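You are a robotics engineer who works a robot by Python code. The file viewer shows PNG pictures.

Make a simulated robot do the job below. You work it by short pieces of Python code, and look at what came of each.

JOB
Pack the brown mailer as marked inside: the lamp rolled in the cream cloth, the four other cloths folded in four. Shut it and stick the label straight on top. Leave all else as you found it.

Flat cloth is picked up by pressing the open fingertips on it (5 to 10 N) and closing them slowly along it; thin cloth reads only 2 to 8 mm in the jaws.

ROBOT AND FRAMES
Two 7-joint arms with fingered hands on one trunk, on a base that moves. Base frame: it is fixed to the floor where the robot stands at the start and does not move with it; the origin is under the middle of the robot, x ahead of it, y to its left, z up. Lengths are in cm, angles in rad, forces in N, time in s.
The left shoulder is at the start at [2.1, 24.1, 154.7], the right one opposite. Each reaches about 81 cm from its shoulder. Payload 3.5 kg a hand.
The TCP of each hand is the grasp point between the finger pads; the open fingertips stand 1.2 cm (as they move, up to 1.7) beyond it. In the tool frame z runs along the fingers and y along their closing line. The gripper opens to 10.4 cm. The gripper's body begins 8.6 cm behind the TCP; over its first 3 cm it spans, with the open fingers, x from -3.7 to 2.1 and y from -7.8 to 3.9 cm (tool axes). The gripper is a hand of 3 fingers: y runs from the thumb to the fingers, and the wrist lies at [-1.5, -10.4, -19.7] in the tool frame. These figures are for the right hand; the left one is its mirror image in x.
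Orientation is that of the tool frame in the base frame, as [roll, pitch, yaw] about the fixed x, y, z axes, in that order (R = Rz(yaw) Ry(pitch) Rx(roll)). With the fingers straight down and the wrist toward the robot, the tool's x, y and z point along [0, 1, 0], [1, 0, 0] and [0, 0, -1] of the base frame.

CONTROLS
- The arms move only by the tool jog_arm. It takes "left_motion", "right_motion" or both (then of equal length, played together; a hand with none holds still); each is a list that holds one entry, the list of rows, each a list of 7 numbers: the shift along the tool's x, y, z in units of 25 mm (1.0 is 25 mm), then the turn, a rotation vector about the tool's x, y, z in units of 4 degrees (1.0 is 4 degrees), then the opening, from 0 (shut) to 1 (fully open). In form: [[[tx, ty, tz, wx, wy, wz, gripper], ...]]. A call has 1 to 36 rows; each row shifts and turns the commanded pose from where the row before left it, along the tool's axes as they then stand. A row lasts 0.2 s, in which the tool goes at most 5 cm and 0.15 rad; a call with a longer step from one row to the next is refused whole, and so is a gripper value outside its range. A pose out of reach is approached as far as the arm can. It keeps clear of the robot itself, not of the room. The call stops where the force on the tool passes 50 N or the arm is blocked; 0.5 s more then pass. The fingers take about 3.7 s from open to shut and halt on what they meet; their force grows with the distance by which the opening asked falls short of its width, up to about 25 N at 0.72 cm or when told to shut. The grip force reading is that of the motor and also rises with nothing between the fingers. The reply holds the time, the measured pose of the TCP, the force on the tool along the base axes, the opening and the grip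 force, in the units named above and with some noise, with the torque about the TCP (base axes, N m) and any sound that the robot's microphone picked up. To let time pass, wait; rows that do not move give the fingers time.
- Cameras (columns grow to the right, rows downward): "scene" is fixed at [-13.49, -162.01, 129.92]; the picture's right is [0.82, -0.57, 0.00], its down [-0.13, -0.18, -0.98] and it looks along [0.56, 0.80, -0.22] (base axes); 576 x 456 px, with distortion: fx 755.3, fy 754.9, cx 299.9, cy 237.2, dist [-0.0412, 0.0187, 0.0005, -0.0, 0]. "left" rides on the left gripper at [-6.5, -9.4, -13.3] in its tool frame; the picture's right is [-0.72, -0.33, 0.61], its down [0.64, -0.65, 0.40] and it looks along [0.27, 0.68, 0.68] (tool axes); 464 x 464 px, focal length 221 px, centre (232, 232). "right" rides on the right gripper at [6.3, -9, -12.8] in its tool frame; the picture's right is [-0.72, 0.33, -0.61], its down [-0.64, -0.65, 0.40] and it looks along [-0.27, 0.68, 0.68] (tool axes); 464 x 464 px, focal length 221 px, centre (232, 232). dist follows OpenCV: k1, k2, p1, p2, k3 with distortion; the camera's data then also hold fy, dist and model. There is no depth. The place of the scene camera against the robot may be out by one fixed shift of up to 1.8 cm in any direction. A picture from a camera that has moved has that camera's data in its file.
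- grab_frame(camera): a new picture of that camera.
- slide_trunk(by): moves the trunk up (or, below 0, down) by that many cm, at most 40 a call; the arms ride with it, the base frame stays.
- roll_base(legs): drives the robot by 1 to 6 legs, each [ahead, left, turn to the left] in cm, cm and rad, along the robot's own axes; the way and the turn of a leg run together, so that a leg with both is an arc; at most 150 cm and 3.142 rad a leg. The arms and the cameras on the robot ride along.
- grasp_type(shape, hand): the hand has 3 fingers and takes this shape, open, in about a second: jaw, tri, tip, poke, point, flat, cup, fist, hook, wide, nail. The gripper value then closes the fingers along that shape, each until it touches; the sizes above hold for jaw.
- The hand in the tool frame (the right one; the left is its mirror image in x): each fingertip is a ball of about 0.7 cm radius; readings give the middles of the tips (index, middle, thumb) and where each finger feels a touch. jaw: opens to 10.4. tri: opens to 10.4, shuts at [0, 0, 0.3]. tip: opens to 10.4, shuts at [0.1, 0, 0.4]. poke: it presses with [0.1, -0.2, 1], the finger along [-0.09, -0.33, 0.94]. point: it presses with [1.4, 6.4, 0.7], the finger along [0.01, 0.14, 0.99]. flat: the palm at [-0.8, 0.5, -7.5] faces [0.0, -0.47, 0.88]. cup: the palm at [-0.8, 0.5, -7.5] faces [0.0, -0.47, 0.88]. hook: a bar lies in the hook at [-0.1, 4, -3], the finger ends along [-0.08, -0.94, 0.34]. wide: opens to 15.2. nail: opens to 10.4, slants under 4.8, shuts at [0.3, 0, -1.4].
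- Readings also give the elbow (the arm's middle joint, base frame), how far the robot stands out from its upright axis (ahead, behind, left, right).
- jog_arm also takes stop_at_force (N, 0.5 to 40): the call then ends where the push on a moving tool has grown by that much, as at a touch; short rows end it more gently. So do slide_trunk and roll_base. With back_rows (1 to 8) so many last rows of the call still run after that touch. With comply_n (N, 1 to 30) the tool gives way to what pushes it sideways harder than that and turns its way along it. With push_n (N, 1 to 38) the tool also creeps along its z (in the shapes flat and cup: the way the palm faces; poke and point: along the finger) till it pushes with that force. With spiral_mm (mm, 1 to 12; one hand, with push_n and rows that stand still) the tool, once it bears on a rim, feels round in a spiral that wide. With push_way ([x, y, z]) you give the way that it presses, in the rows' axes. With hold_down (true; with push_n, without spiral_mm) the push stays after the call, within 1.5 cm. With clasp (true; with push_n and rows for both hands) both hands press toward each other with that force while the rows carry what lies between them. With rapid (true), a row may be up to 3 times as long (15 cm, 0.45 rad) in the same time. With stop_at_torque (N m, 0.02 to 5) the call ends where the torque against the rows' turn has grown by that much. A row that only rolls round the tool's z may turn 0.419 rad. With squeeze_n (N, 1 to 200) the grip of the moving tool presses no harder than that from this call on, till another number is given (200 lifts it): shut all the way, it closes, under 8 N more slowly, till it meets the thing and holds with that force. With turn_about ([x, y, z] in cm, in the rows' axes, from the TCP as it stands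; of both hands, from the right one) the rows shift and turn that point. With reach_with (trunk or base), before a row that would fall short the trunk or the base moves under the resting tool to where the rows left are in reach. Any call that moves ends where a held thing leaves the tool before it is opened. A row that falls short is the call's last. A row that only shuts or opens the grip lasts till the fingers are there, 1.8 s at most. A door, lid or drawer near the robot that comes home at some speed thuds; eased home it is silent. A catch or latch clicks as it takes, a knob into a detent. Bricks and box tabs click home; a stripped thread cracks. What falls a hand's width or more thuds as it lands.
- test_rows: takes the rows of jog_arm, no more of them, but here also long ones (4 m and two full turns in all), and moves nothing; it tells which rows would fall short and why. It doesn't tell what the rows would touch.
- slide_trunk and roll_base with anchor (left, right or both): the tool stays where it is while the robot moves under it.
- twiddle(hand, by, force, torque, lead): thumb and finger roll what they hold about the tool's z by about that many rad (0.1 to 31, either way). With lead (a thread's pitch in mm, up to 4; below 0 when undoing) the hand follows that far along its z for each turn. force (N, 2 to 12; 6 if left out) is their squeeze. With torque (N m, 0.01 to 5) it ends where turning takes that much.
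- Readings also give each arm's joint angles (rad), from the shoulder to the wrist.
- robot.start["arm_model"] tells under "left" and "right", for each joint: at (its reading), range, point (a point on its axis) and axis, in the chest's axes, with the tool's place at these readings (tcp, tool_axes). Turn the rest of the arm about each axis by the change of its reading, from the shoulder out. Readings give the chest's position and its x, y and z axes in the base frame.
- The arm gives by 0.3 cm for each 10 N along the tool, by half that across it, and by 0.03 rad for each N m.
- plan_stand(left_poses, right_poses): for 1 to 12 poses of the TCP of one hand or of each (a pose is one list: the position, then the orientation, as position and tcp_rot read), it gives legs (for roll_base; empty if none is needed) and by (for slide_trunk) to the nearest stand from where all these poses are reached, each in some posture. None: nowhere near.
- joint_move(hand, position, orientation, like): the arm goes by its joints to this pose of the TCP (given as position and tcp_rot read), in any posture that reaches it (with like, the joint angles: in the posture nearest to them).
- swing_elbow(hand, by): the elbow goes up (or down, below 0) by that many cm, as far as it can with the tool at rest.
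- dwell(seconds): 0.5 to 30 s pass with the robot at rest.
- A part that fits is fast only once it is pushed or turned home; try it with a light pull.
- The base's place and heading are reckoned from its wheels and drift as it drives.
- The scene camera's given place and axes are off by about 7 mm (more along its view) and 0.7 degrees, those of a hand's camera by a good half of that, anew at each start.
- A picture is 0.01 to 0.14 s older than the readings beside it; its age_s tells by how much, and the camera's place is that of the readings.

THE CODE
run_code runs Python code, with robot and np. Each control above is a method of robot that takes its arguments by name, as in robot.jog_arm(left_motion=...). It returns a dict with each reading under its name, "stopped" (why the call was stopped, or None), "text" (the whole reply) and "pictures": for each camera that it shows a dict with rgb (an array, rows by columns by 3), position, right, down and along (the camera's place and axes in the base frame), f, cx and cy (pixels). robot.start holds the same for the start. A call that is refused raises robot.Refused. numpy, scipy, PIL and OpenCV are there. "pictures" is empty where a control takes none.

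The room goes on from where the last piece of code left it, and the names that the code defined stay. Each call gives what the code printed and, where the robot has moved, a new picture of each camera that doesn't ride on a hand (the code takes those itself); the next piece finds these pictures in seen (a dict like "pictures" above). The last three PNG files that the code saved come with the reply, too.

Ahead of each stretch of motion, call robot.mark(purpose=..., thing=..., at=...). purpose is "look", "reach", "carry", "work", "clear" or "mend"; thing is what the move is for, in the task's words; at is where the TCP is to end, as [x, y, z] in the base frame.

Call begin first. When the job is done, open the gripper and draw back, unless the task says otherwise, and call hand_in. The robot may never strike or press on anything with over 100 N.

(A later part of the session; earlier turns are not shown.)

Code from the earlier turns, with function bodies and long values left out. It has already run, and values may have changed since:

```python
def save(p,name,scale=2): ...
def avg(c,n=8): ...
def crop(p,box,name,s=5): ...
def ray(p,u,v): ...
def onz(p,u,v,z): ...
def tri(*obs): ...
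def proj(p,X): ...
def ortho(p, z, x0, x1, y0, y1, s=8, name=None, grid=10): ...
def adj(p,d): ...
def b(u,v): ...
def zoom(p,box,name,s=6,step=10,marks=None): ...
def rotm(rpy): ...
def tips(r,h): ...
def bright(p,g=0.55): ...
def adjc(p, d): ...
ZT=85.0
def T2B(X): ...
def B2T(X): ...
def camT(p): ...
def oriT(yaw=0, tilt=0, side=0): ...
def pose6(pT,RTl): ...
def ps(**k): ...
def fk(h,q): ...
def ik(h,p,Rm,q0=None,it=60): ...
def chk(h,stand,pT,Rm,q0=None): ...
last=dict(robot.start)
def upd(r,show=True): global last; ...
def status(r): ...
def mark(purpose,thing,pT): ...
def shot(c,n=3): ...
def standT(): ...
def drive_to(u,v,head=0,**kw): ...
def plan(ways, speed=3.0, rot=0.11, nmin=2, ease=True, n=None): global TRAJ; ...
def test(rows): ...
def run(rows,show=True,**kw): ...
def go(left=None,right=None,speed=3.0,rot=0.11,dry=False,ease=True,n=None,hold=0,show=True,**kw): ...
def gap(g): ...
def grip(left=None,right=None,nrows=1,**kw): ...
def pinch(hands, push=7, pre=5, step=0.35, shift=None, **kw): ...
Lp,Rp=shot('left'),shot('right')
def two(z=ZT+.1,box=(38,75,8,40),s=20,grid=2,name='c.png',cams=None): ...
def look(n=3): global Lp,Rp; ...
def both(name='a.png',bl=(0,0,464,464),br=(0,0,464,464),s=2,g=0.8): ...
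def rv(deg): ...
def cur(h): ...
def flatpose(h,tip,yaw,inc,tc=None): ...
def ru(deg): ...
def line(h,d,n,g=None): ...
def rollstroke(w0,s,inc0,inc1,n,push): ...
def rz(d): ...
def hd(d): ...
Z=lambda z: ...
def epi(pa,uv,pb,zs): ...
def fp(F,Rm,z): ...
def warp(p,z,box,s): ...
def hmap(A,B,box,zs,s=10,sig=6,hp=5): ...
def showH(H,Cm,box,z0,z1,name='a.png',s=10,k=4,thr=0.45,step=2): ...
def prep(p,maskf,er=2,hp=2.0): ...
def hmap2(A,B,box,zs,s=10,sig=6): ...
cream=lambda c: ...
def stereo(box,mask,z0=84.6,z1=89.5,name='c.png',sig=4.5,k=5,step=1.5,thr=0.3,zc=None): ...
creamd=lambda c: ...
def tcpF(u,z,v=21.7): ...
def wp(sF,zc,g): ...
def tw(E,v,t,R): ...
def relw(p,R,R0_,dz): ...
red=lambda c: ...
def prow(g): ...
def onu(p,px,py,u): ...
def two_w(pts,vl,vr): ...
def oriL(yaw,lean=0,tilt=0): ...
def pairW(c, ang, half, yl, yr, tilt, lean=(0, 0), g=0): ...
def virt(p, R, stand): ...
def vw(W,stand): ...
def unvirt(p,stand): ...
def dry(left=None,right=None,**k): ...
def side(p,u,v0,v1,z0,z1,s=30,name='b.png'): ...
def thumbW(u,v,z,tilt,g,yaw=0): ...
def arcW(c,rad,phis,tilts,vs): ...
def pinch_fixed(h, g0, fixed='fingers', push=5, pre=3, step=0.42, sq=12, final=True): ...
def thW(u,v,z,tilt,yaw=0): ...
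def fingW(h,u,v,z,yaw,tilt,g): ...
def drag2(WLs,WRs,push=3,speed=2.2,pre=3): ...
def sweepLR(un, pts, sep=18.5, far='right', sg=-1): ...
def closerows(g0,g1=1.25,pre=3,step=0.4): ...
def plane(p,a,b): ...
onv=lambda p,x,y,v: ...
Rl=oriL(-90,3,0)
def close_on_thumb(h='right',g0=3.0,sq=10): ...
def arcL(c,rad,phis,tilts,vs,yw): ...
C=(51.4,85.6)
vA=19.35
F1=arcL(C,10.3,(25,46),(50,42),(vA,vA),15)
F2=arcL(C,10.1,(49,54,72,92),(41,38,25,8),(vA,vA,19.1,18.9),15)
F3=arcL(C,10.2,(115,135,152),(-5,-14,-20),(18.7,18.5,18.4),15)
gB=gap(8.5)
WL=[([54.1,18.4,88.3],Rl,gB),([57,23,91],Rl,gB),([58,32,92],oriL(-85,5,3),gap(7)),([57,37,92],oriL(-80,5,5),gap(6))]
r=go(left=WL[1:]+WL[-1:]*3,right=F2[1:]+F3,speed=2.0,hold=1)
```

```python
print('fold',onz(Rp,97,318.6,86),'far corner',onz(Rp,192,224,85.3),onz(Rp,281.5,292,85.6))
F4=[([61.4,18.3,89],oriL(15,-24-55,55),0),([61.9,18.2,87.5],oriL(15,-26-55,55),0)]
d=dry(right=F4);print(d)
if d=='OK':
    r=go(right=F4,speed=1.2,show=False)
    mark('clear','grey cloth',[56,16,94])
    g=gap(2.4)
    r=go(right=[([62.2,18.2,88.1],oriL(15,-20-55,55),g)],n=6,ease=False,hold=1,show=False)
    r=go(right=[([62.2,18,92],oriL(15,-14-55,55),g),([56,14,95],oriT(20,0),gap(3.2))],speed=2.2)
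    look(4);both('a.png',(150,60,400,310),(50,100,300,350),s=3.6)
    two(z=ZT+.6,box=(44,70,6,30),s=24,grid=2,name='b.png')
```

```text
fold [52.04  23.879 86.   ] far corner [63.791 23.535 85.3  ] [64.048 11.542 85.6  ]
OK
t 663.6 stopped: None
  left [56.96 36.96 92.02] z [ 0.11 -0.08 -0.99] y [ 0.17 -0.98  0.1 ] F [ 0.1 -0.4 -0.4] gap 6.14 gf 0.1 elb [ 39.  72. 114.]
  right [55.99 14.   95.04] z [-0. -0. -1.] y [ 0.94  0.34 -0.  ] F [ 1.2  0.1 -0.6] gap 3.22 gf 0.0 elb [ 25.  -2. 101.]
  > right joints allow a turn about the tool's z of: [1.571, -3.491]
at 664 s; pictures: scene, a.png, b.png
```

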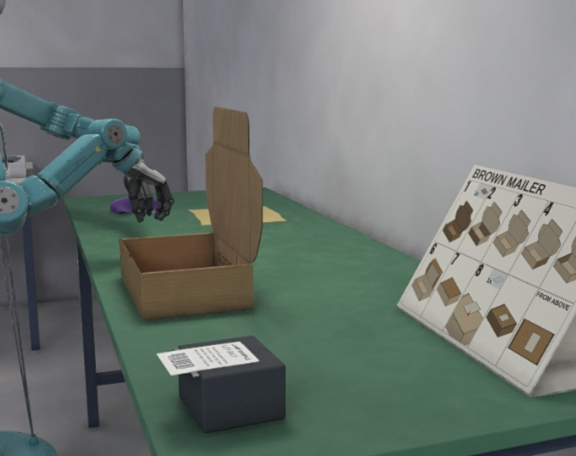

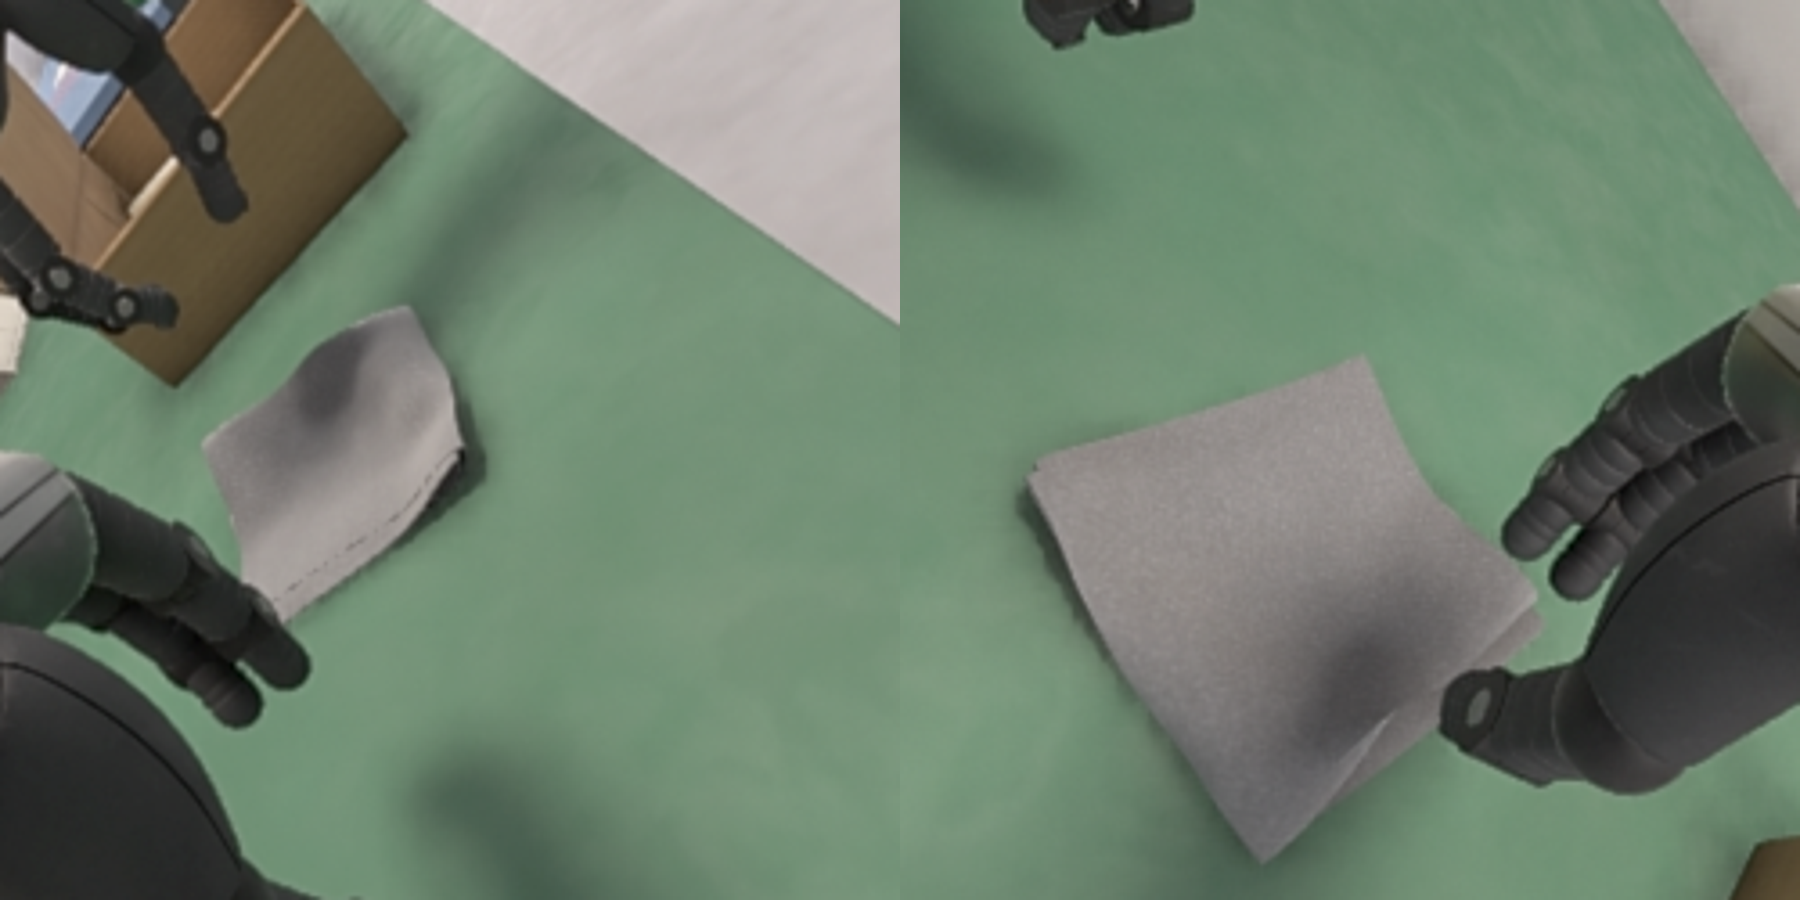

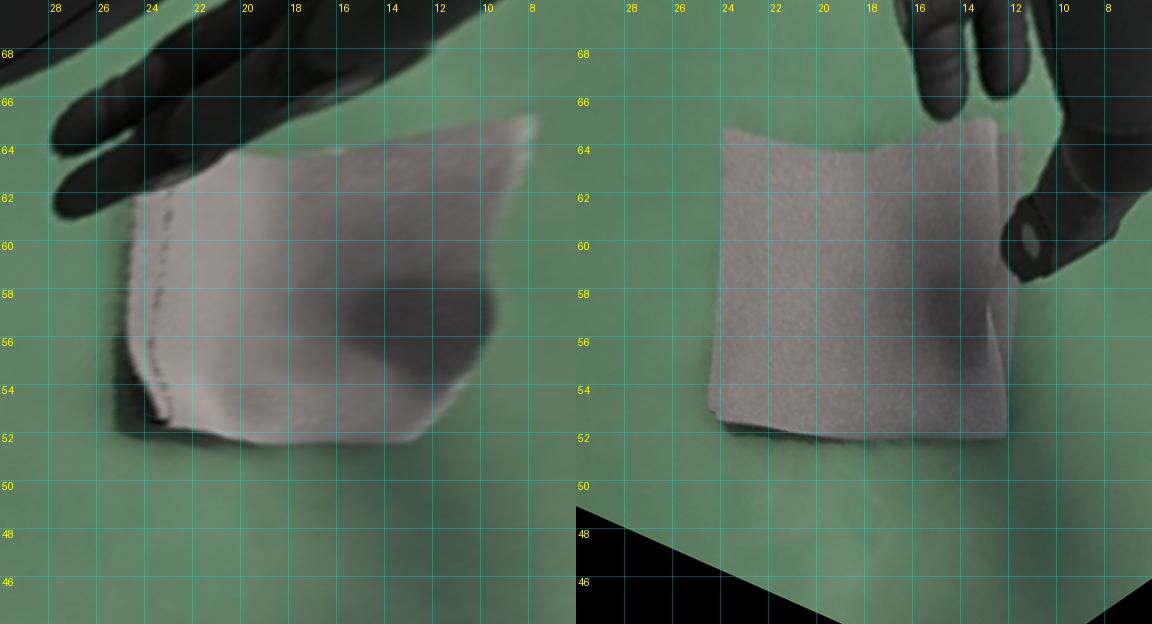

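```python
def tipW(h,u,v,z,R_,g,side):
    off=np.array([0,-(g/2+0.8),0.27]) if side=='thumb' else np.array([0,g/2+0.72,0.35])
    return (list(np.array([u,v,z])-R_@off),R_,gap(g))
def carry_plan(uN,uF,vpin,g=3.4):
    RL=oriL(-90,12,-6);RR=oriL(90,7,5)
    aL=tipW('left',uN,vpin,86.75,RL,g,'thumb');aR=tipW('right',uF,vpin,86.7,RR,g,'fingers')
    return aL,aR
def box_sweep(uN,uF,vend,zend):
    pts=[(11,92,0),(5,97,0),(-2,97.5,4),(-8,96,9),(-12.5,93,13),(vend+1.6,max(zend+2.2,90),15),(vend,zend,15)]
    return [([uN,v,z],oriL(-90,12,-t),0) for v,z,t in pts],[([uF,v,z],oriL(90,7,t),0) for v,z,t in pts]
aL,aR=carry_plan(54.4,61.6,15.3);bl,br=box_sweep(54.0,61.2,-16.2,88.3)
for st in ((13,10,0),(13,5,0),(15,2,0)):
    up=lambda a:([a[0][0],a[0][1],92],a[1],a[2])
    print(st,dry([(None,None,None)]*0+vw([up(aL),aL]+bl,st),vw([up(aR),aR]+br,st),speed=4.8,rot=.145,ease=False))
```

```text
(13, 10, 0) OK
(13, 5, 0) OK
(15, 2, 0) OK
at 664 s; pictures: scene
```

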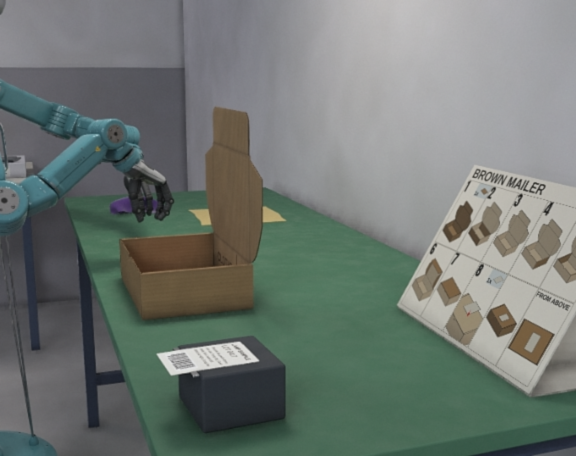

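```python
mark('reach','grey cloth',aR[0])
r=drive_to(13,9,0,anchor='both')
look(3);two(z=ZT+.6,box=(44,70,6,30),s=24,grid=2,name='b.png')
WL=[([55,24,93],oriL(-88,8,-2),gap(4.5)),([aL[0][0]-.8,aL[0][1]+.3,91],aL[1],aL[2]),aL]
WR=[([60.5,12.5,94],oriL(65,5,3),gap(3.4)),([aR[0][0]+.6,aR[0][1],91],aR[1],aR[2]),aR]
print(dry(WL,WR),dry(WL+bl,WR+br,speed=4.5,rot=.14))
```

```text
t 669.6 stopped: None
  left [56.92 36.71 91.97] z [ 0.11 -0.08 -0.99] y [ 0.17 -0.98  0.1 ] F [ 0.7 -0.1 -0.4] gap 6.14 gf 0.1 elb [ 30.  59. 118.]
  right [56.04 13.75 95.02] z [-0.01 -0.   -1.  ] y [ 0.94  0.34 -0.01] F [ 0.9  0.1 -0.2] gap 3.22 gf 0.1 elb [ 33. -11. 100.]
stand (array([12.905,  8.582]), np.float64(-0.001435761844881589)) [17.71, 3.98, 126.68]
OK left hand would fall short: row 29, 30 (row 29: joint 2 at its end (1 is at the shoulder); short by 2.8 cm and 0.0 rad; no clear posture reaches the last pose from here; it does with the base -7.1 cm ahead and -7.1 to the left and the trunk moved by -15.0; with reach_with the robot looks for a place from which the rows are in reach)
left
at 670 s; pictures: scene, b.png
```

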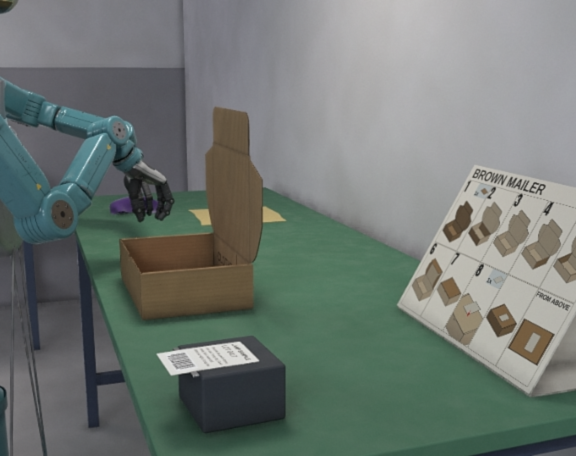

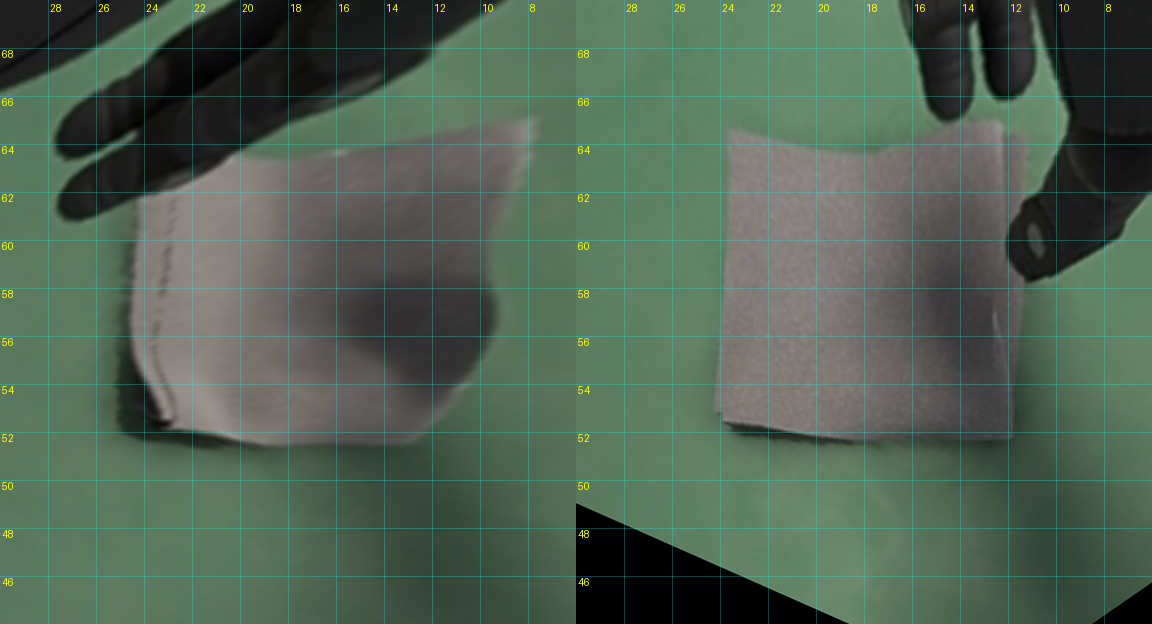

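```python
aL,aR=carry_plan(54.3,61.5,15.1)
WL=[([55,24,93],oriL(-88,8,-2),gap(4.5)),([aL[0][0]-.8,aL[0][1]+.3,91],aL[1],aL[2]),aL]
WR=[([60.5,12.5,94],oriL(65,5,3),gap(3.4)),([aR[0][0]+.6,aR[0][1],91],aR[1],aR[2]),aR]
def box_sweep(uN,uF,vend,zend,kl=1,kr=1):
    pts=[(11,92,0),(5,97,0),(-2,97.5,4),(-8,96,9),(-12.5,93,13),(vend+1.6,max(zend+2.2,90),15),(vend,zend,15)]
    return [([uN,v,z],oriL(-90,12,-t*kl),0) for v,z,t in pts],[([uF,v,z],oriL(90,7,t*kr),0) for v,z,t in pts]
for kl in (0.6,0.3,0):
    bl,br=box_sweep(54.0,61.2,-16.4,88.3,kl,0.8);print(kl,dry(WL+bl,WR+br,speed=4.5,rot=.14)[:150])
```

```text
0.6 left hand would fall short: row 29, 30 (row 29: joint 2 at its end (1 is at the shoulder); short by 0.3 cm and 0.0 rad; the last pose is in reach with
0.3 OK
0 OK
at 670 s; pictures: scene
```

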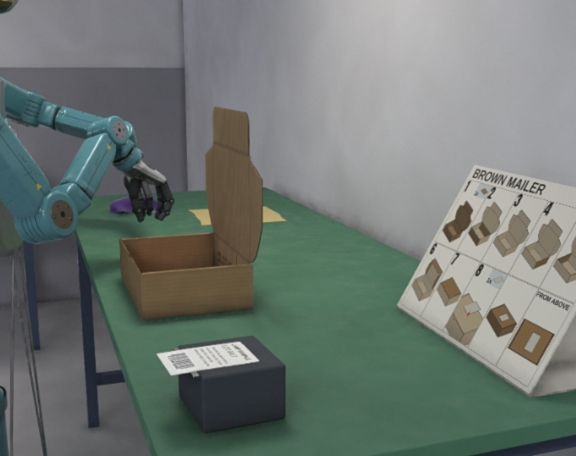

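```python
def fixrows(g0,sg,pre=3,step=0.42,g1=1.25):
    n=int(np.ceil((g0-g1)/step));gs=list(np.linspace(g0,g1,n+1));rr=[prow(g0) for _ in range(pre)]
    for i in range(n):
        x=prow(gs[i+1]);x[1]=sg*(gs[i]-gs[i+1])/2/2.5;rr.append(x)
    return rr
r=go(left=WL,right=WR,speed=2.5,rot=.12,show=False)
for h in ('left','right'): print(h,[B2T(t).round(2) for t in tips(last,h)])
mark('work','grey cloth',[61.5,14.3,86.4])
r=run({'left':fixrows(3.4,-1),'right':fixrows(3.4,1)},push_n=4,squeeze_n=10)
look(4);both('a.png',(100,150,400,464),(50,150,350,464),s=3,g=.7)
for h in ('left','right'): print(h,[B2T(t).round(2) for t in tips(last,h)])
```

```text
left [array([53.8 , 10.22, 86.06]), array([55.56, 10.17, 86.36]), array([54.21, 15.09, 86.69])]
right [array([60.92, 15.08, 86.55]), array([62.57, 15.07, 86.79]), array([61.64, 10.24, 86.32])]
t 675.4 stopped: None
  left [54.34 13.74 86.25] z [ 0.2   0.11 -0.97] y [ 0.02 -0.99 -0.1 ] F [ 1.9 -0.   1. ] gap 1.89 gf 9.8 elb [ 40.  47. 111.]
  right [61.63 13.83 86.01] z [ 0.12  0.09 -0.99] y [-0.01  1.    0.09] F [-0.2 -0.8  3.8] gap 1.9 gf 9.7 elb [ 40. -17. 106.]
  > left_touch: [[-0.83, 1.11, 1.0], -, -]
  > right_touch: [-, -, [0.53, -1.18, 1.01]]
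  > left joints allow a turn about the tool's z of: [1.396, -2.443]
  > right joints allow a turn about the tool's z of: [1.396, -0.698]
left [array([53.87, 12.8 , 85.87]), array([55.56, 12.3 , 86.15]), array([54.26, 14.53, 86.36])]
right [array([61.02, 14.99, 85.97]), array([62.71, 15.21, 86.15]), array([61.51, 12.85, 86.04])]
at 676 s; pictures: scene, a.png
```

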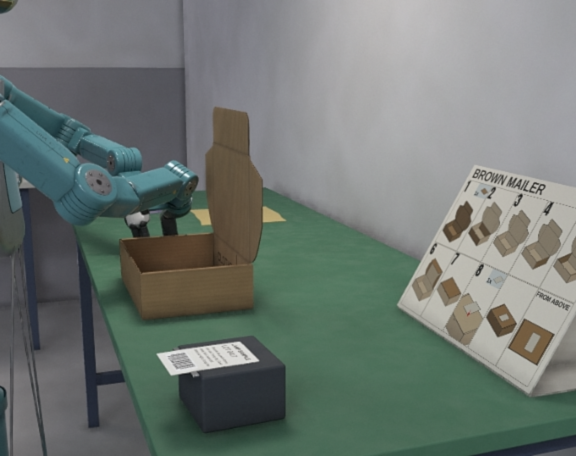

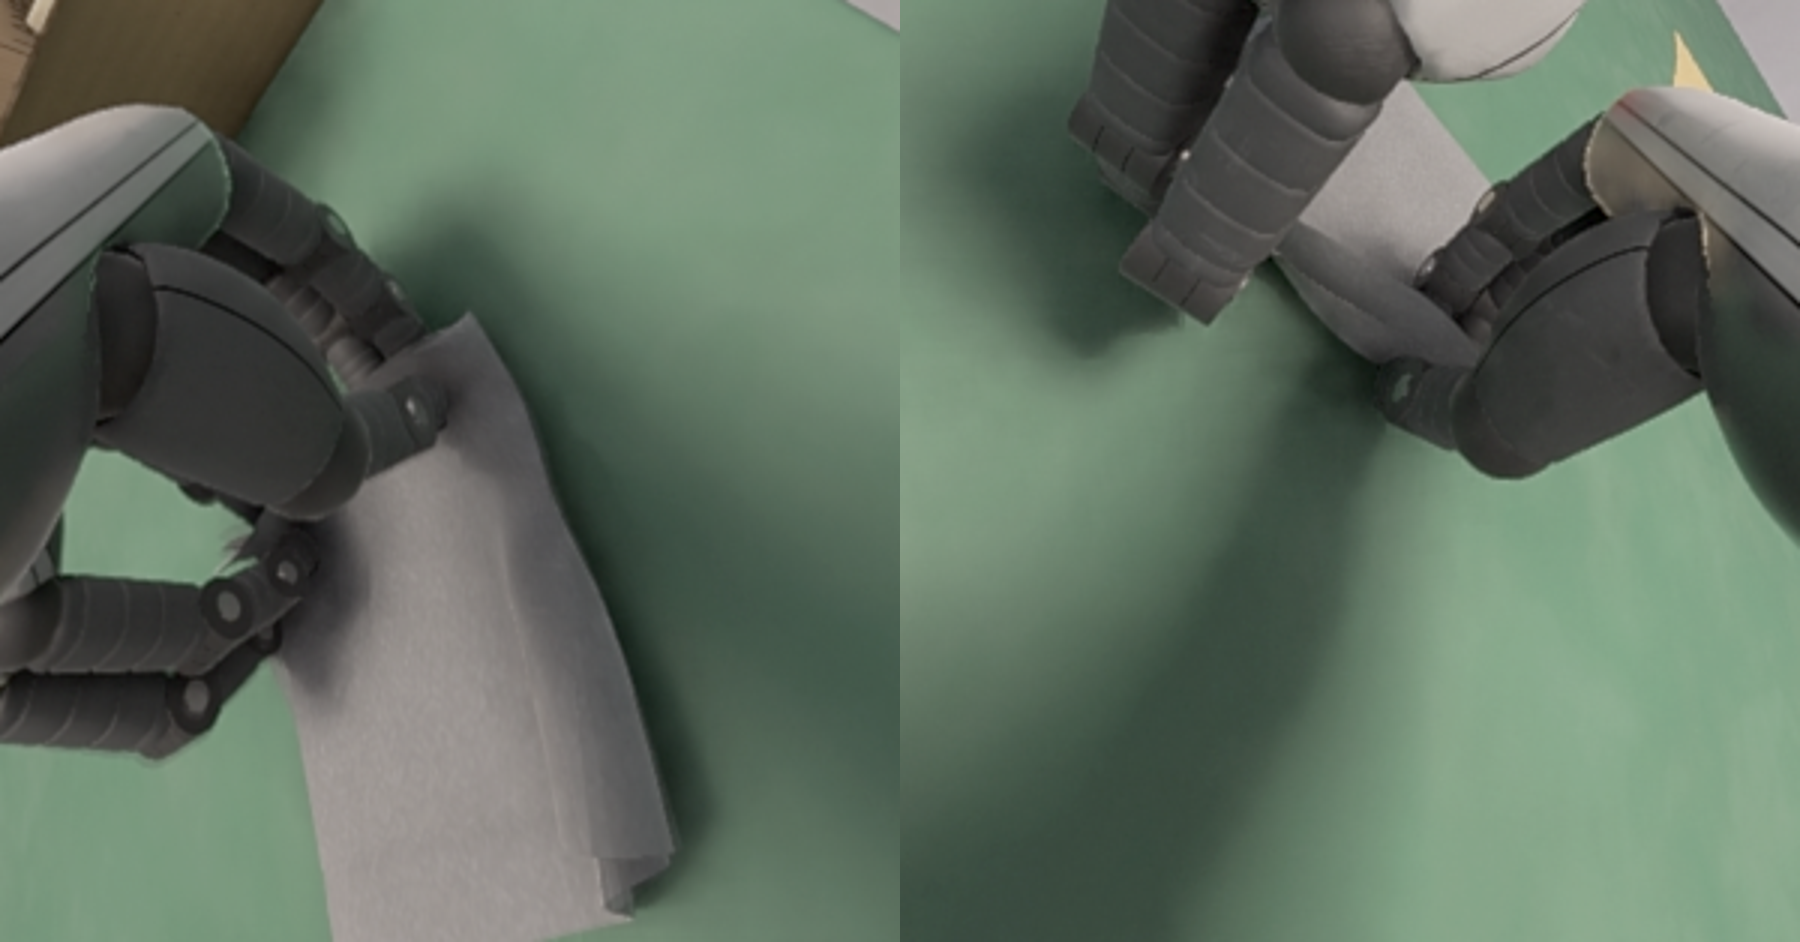

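```python
rows=[prow(0.6),prow(0)]
r=run({'left':rows,'right':rows},squeeze_n=10)
mark('carry','grey cloth',[61.2,-16.4,88.3])
bl,br=box_sweep(54.0,61.25,-16.4,88.3,0.3,0.7)
bl[0]=([54.3,13,91.5],oriL(-90,12,-5),0);br[0]=([61.55,13.1,91.5],oriL(90,7,5),0)
bl[1]=([54.1,4.5,97],oriL(-90,12,-4),0);br[1]=([61.35,4.5,97],oriL(90,7,4),0)
r=go(left=bl[:2],right=br[:2],speed=2.2)
look(4);both('a.png',s=2,g=.7)
Sp=shot('scene',6);zoom(bright(Sp,.7),(110,190,230,290),'b.png',s=8,step=0)
```

```text
t 676.9 stopped: None
  left [54.35 13.69 86.13] z [ 0.2   0.11 -0.97] y [ 0.02 -0.99 -0.1 ] F [2.  0.8 3.6] gap 0.81 gf 10.1 elb [ 40.  47. 112.]
  right [61.62 13.88 86.04] z [ 0.13  0.09 -0.99] y [-0.01  1.    0.09] F [ 0.5 -0.2  4.2] gap 1.04 gf 9.6 elb [ 40. -17. 106.]
  > left_mean force: [1.55, -0.58, 2.11]
  > left_touch: [[-0.99, 0.77, 1.13], -, -]
  > right_mean force: [-0.05, -0.45, 3.69]
  > left joints allow a turn about the tool's z of: [1.396, -2.443]
  > right joints allow a turn about the tool's z of: [1.396, -0.698]
t 679.6 stopped: None
  left [54.13  4.53 97.05] z [ 0.21  0.07 -0.98] y [ 0.02 -1.   -0.07] F [0.7 0.9 0.4] gap 0.42 gf 3.9 elb [ 45.  41. 115.]
  right [61.37  4.49 97.1 ] z [ 0.12  0.06 -0.99] y [-0.01  1.    0.06] F [ 0.4  0.1 -0.7] gap 0.66 gf 4.5 elb [ 40. -25. 109.]
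  > left joints allow a turn about the tool's z of: [1.571, -1.745]
  > right joints allow a turn about the tool's z of: [1.571, -2.443]
at 680 s; pictures: scene, a.png, b.png
```

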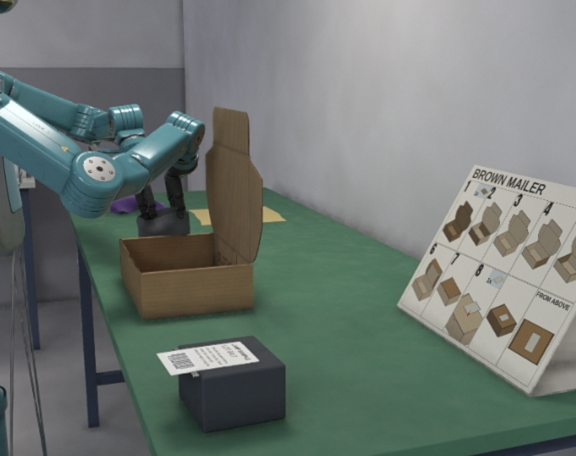

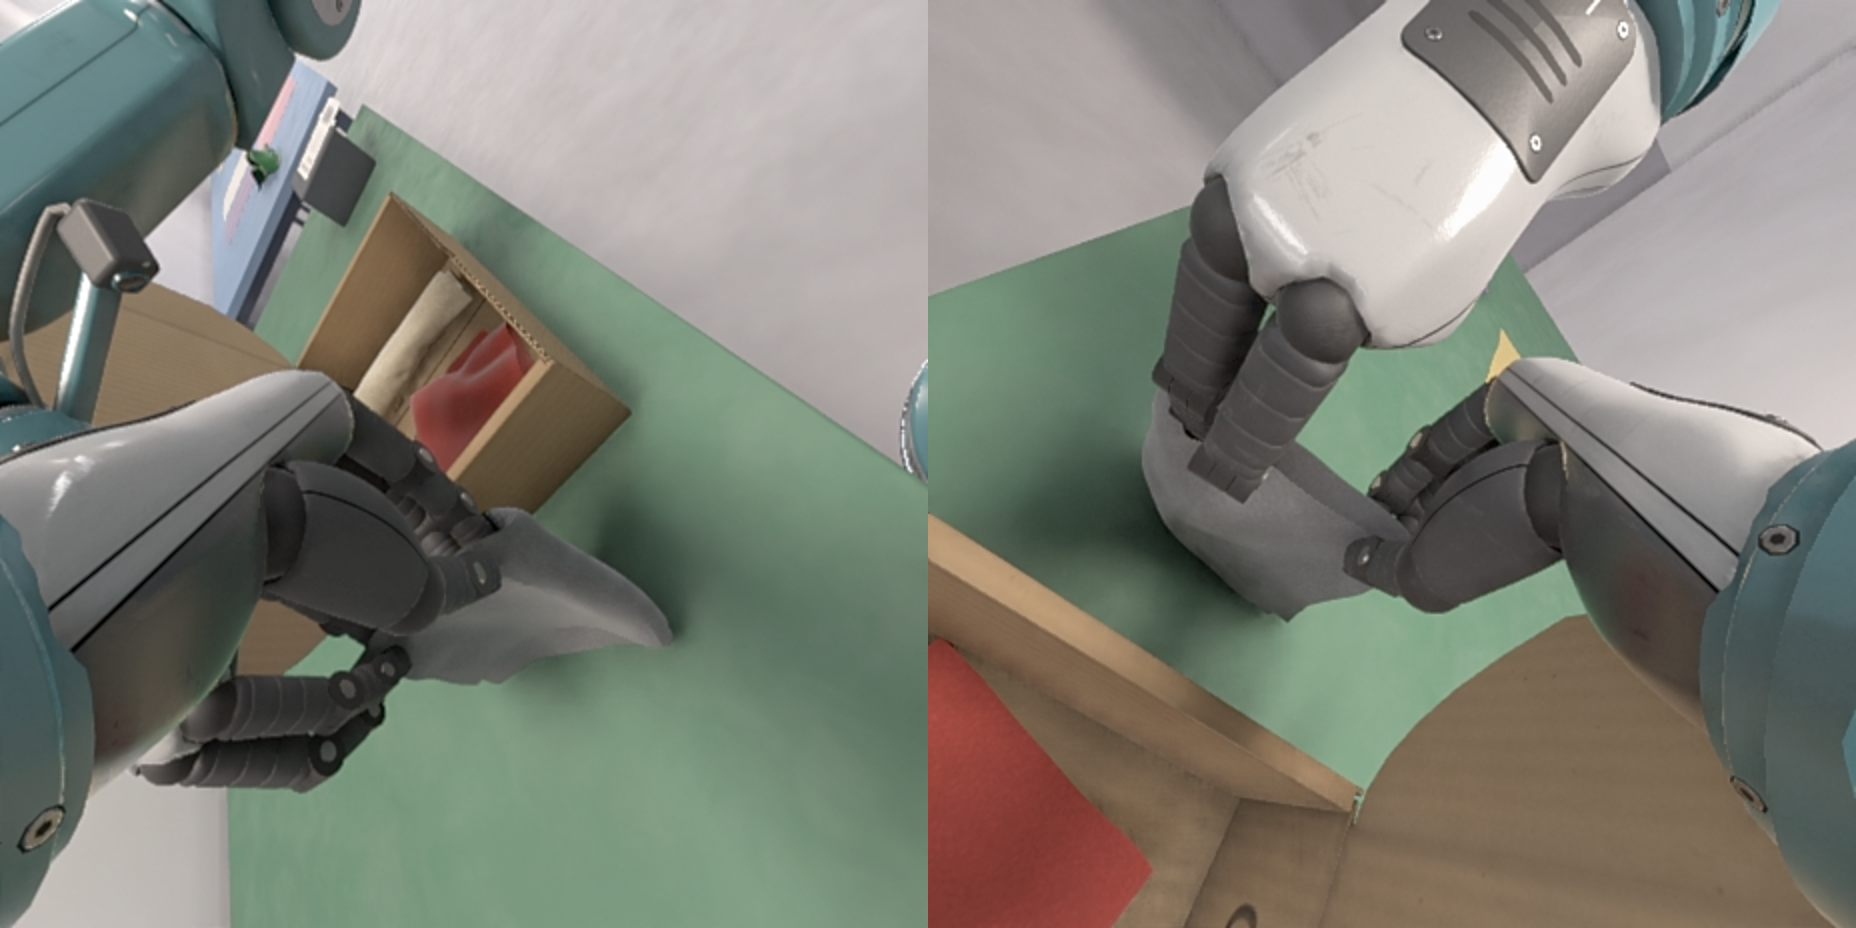

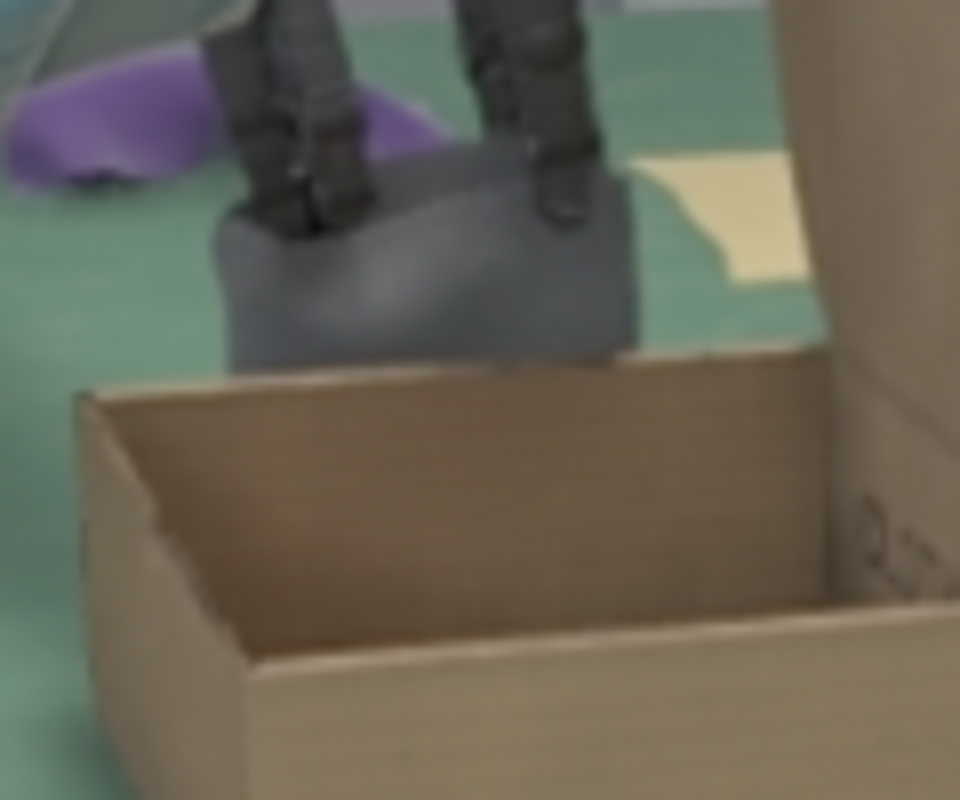

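```python
print(onz(Rp,213,396,93.2),onz(Lp,277,182,93.2),onz(Lp,315.5,206,85))
bl,br=box_sweep(54.1,61.35,-16.4,88.6,0.3,0.7)
d=dry(bl[2:],br[2:],speed=1.7);print(d)
if d=='OK':
    r=go(left=bl[2:],right=br[2:],speed=1.7)
    look(4);both('a.png',s=2,g=.7);two(z=87,box=(44,70,-26,2),s=24,grid=2,name='b.png')
```

```text
[67.465 -1.925 93.2  ] [47.349 -2.424 93.2  ] [47.404 -2.626 85.   ]
OK
t 683.7 stopped: None
  left [ 54.02 -16.38  88.59] z [ 0.21  0.07 -0.98] y [ 0.01 -1.   -0.07] F [ 1.   0.7 -0.1] gap 0.42 gf 4.7 elb [ 42.  18. 114.]
  right [ 61.26 -16.38  88.52] z [ 0.12  0.18 -0.98] y [-0.02  0.98  0.18] F [ 0.7 -0.3  0. ] gap 0.68 gf 4.7 elb [ 33. -34. 108.]
  > left joints allow a turn about the tool's z of: [0.0, -0.698]
  > right joints allow a turn about the tool's z of: [1.571, -1.92]
at 684 s; pictures: scene, a.png, b.png
```

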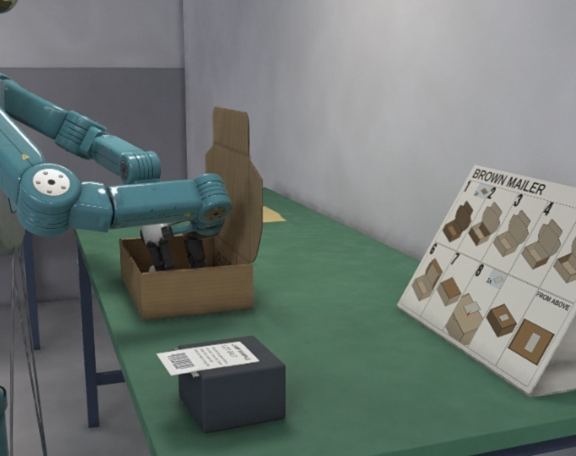

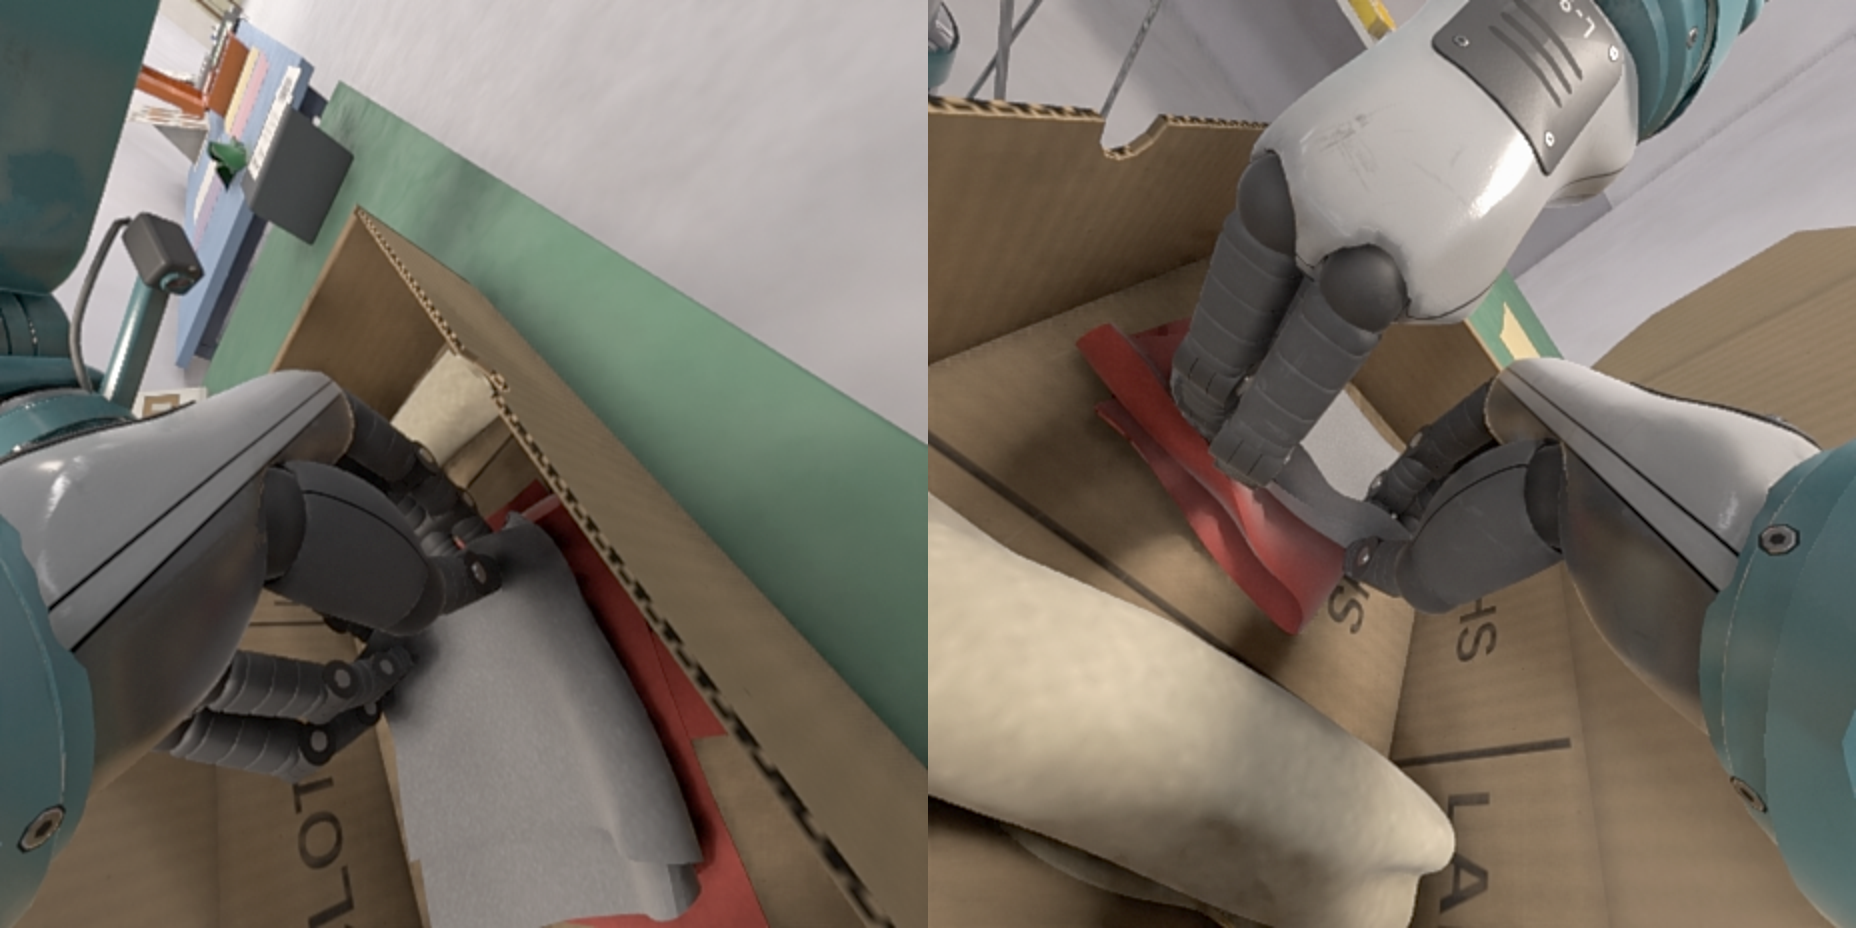

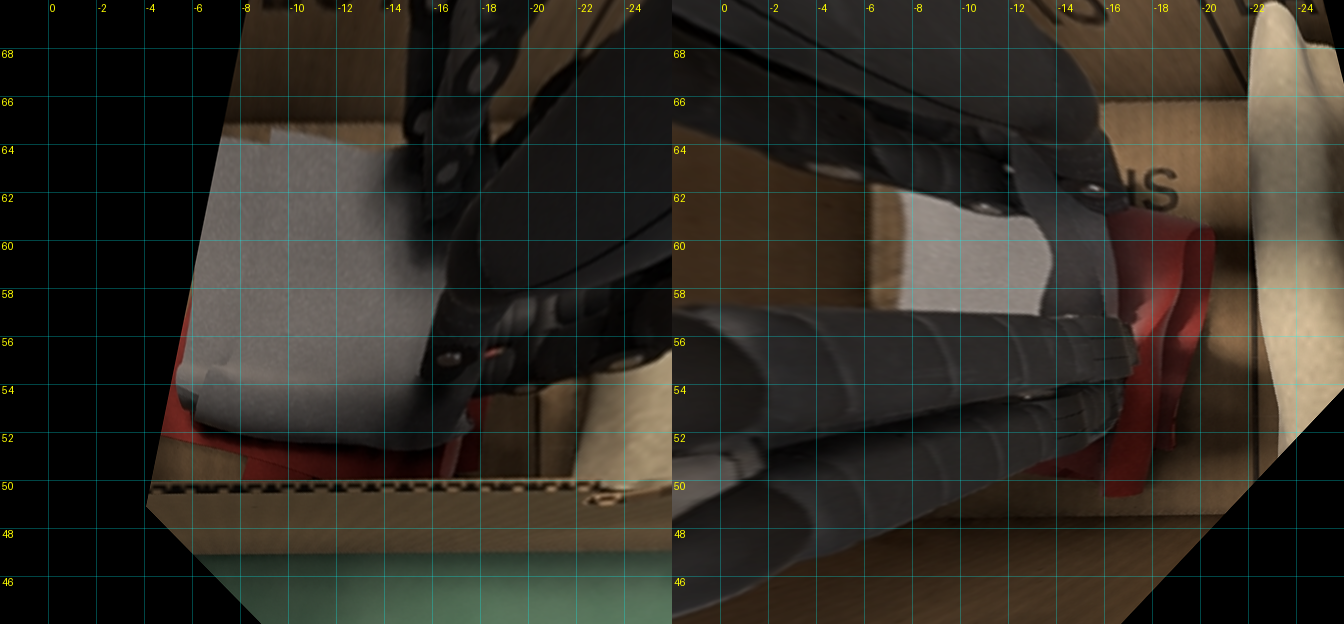

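```python
mark('clear','grey cloth',[56,-10,100])
g=gap(2.6)
r=go(left=[([54.0,-16.2,89.0],None,g)],right=[([61.3,-16.2,88.9],None,g)],n=6,ease=False,hold=1,show=False)
WL=[([53.3,-16,93.5],oriL(-90,12,-3),g),([52.5,-8,98.5],oriL(-70,8,0),g),([56,6,99],oriT(-25,0),gap(2))]
WR=[([61,-16.2,93.5],oriL(90,7,8),g),([60,-16,98.5],oriL(70,5,3),g),([57,-13,99],oriT(22,0),gap(2))]
d=dry(WL,WR);print(d)
if d=='OK':
    r=go(left=WL,right=WR,speed=2.6,rot=.13)
    look(4);both('a.png',s=2,g=.7);two(z=87,box=(44,70,-26,2),s=24,grid=2,name='b.png')
```

```text
OK
t 689.6 stopped: None
  left [56.04  6.   99.02] z [ 0. -0. -1.] y [ 0.9  -0.43  0.  ] F [ 0.6 -0.3 -0.3] gap 2.03 gf 0.1 elb [ 45.  39. 114.]
  right [ 57.01 -13.04  99.1 ] z [ 0.  0. -1.] y [0.93 0.37 0.  ] F [ 1.2 -0.4 -0.6] gap 2.04 gf 0.0 elb [ 30. -38. 109.]
  > left joints allow a turn about the tool's z of: [3.665, -2.094]
  > right joints allow a turn about the tool's z of: [0.873, -3.665]
at 690 s; pictures: scene, a.png, b.png
```

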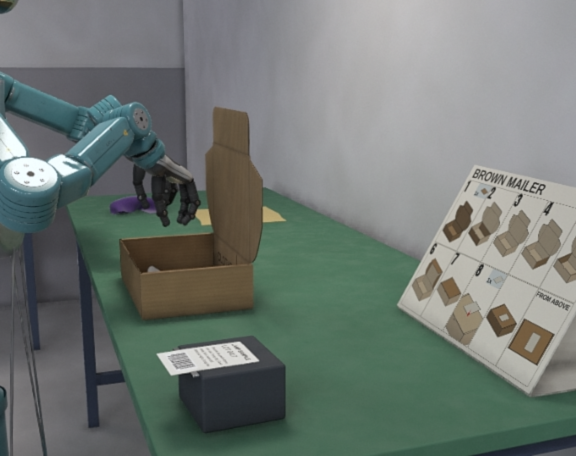

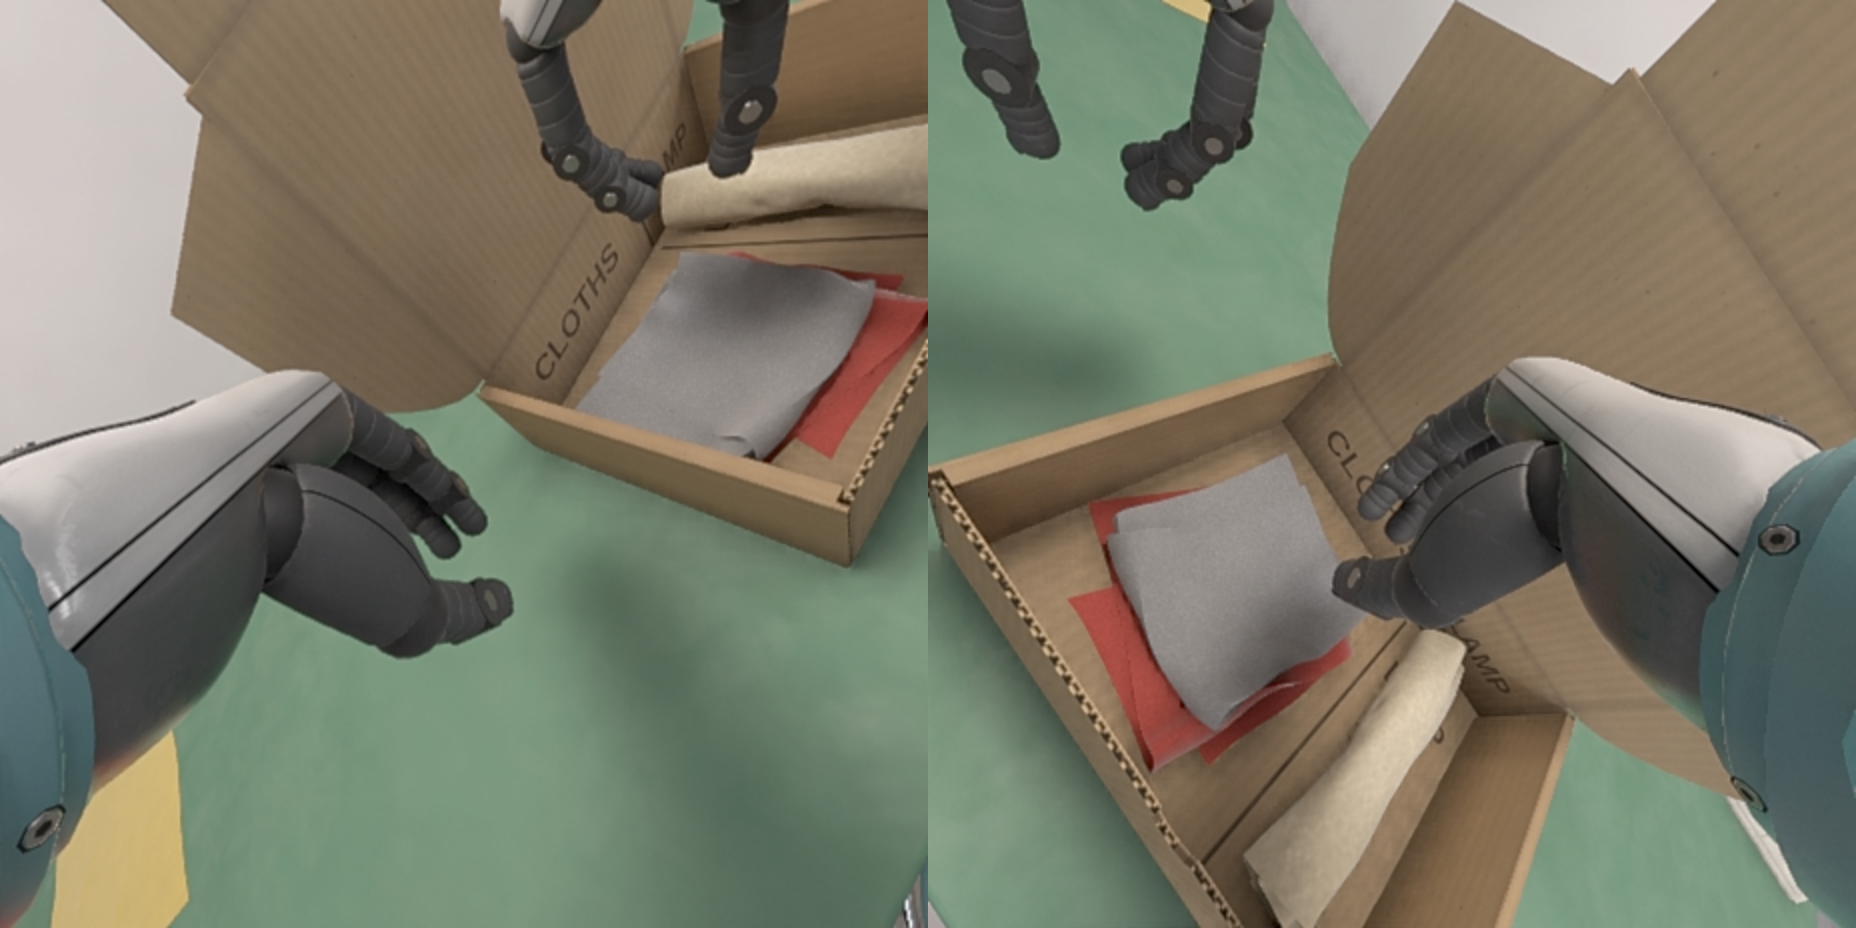

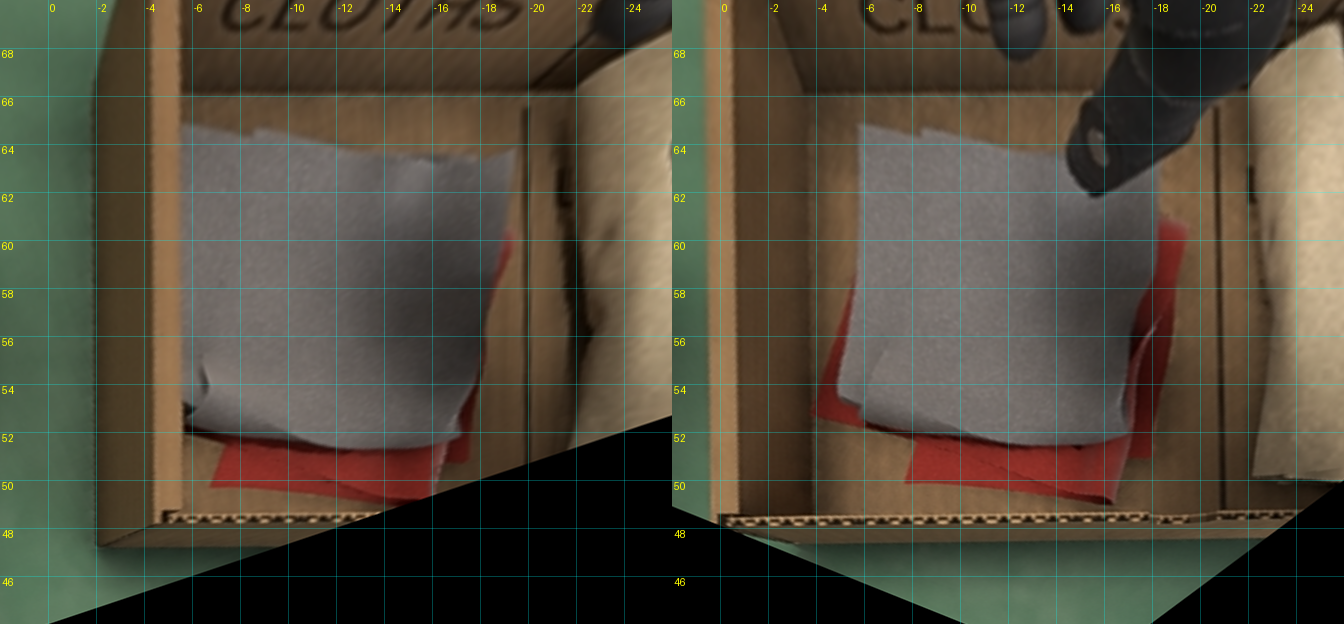

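```python
print('near right corner',tri((Lp,437,140.5),(Rp,143.5,363)),'far right',tri((Lp,339.5,126.5),(Rp,213,313)))
Sp=shot('scene',6);zoom(bright(Sp,.6),(110,220,260,300),'a.png',s=7,step=0)
print(onz(Lp,94,450,85.1))
```

```text
near right corner (array([ 51.83, -16.76,  87.37]), [0.14, 0.14]) far right (array([ 61.87, -17.88,  88.3 ]), [0.76, 0.76])
[75.606 47.156 85.1  ]
at 690 s; pictures: a.png
```

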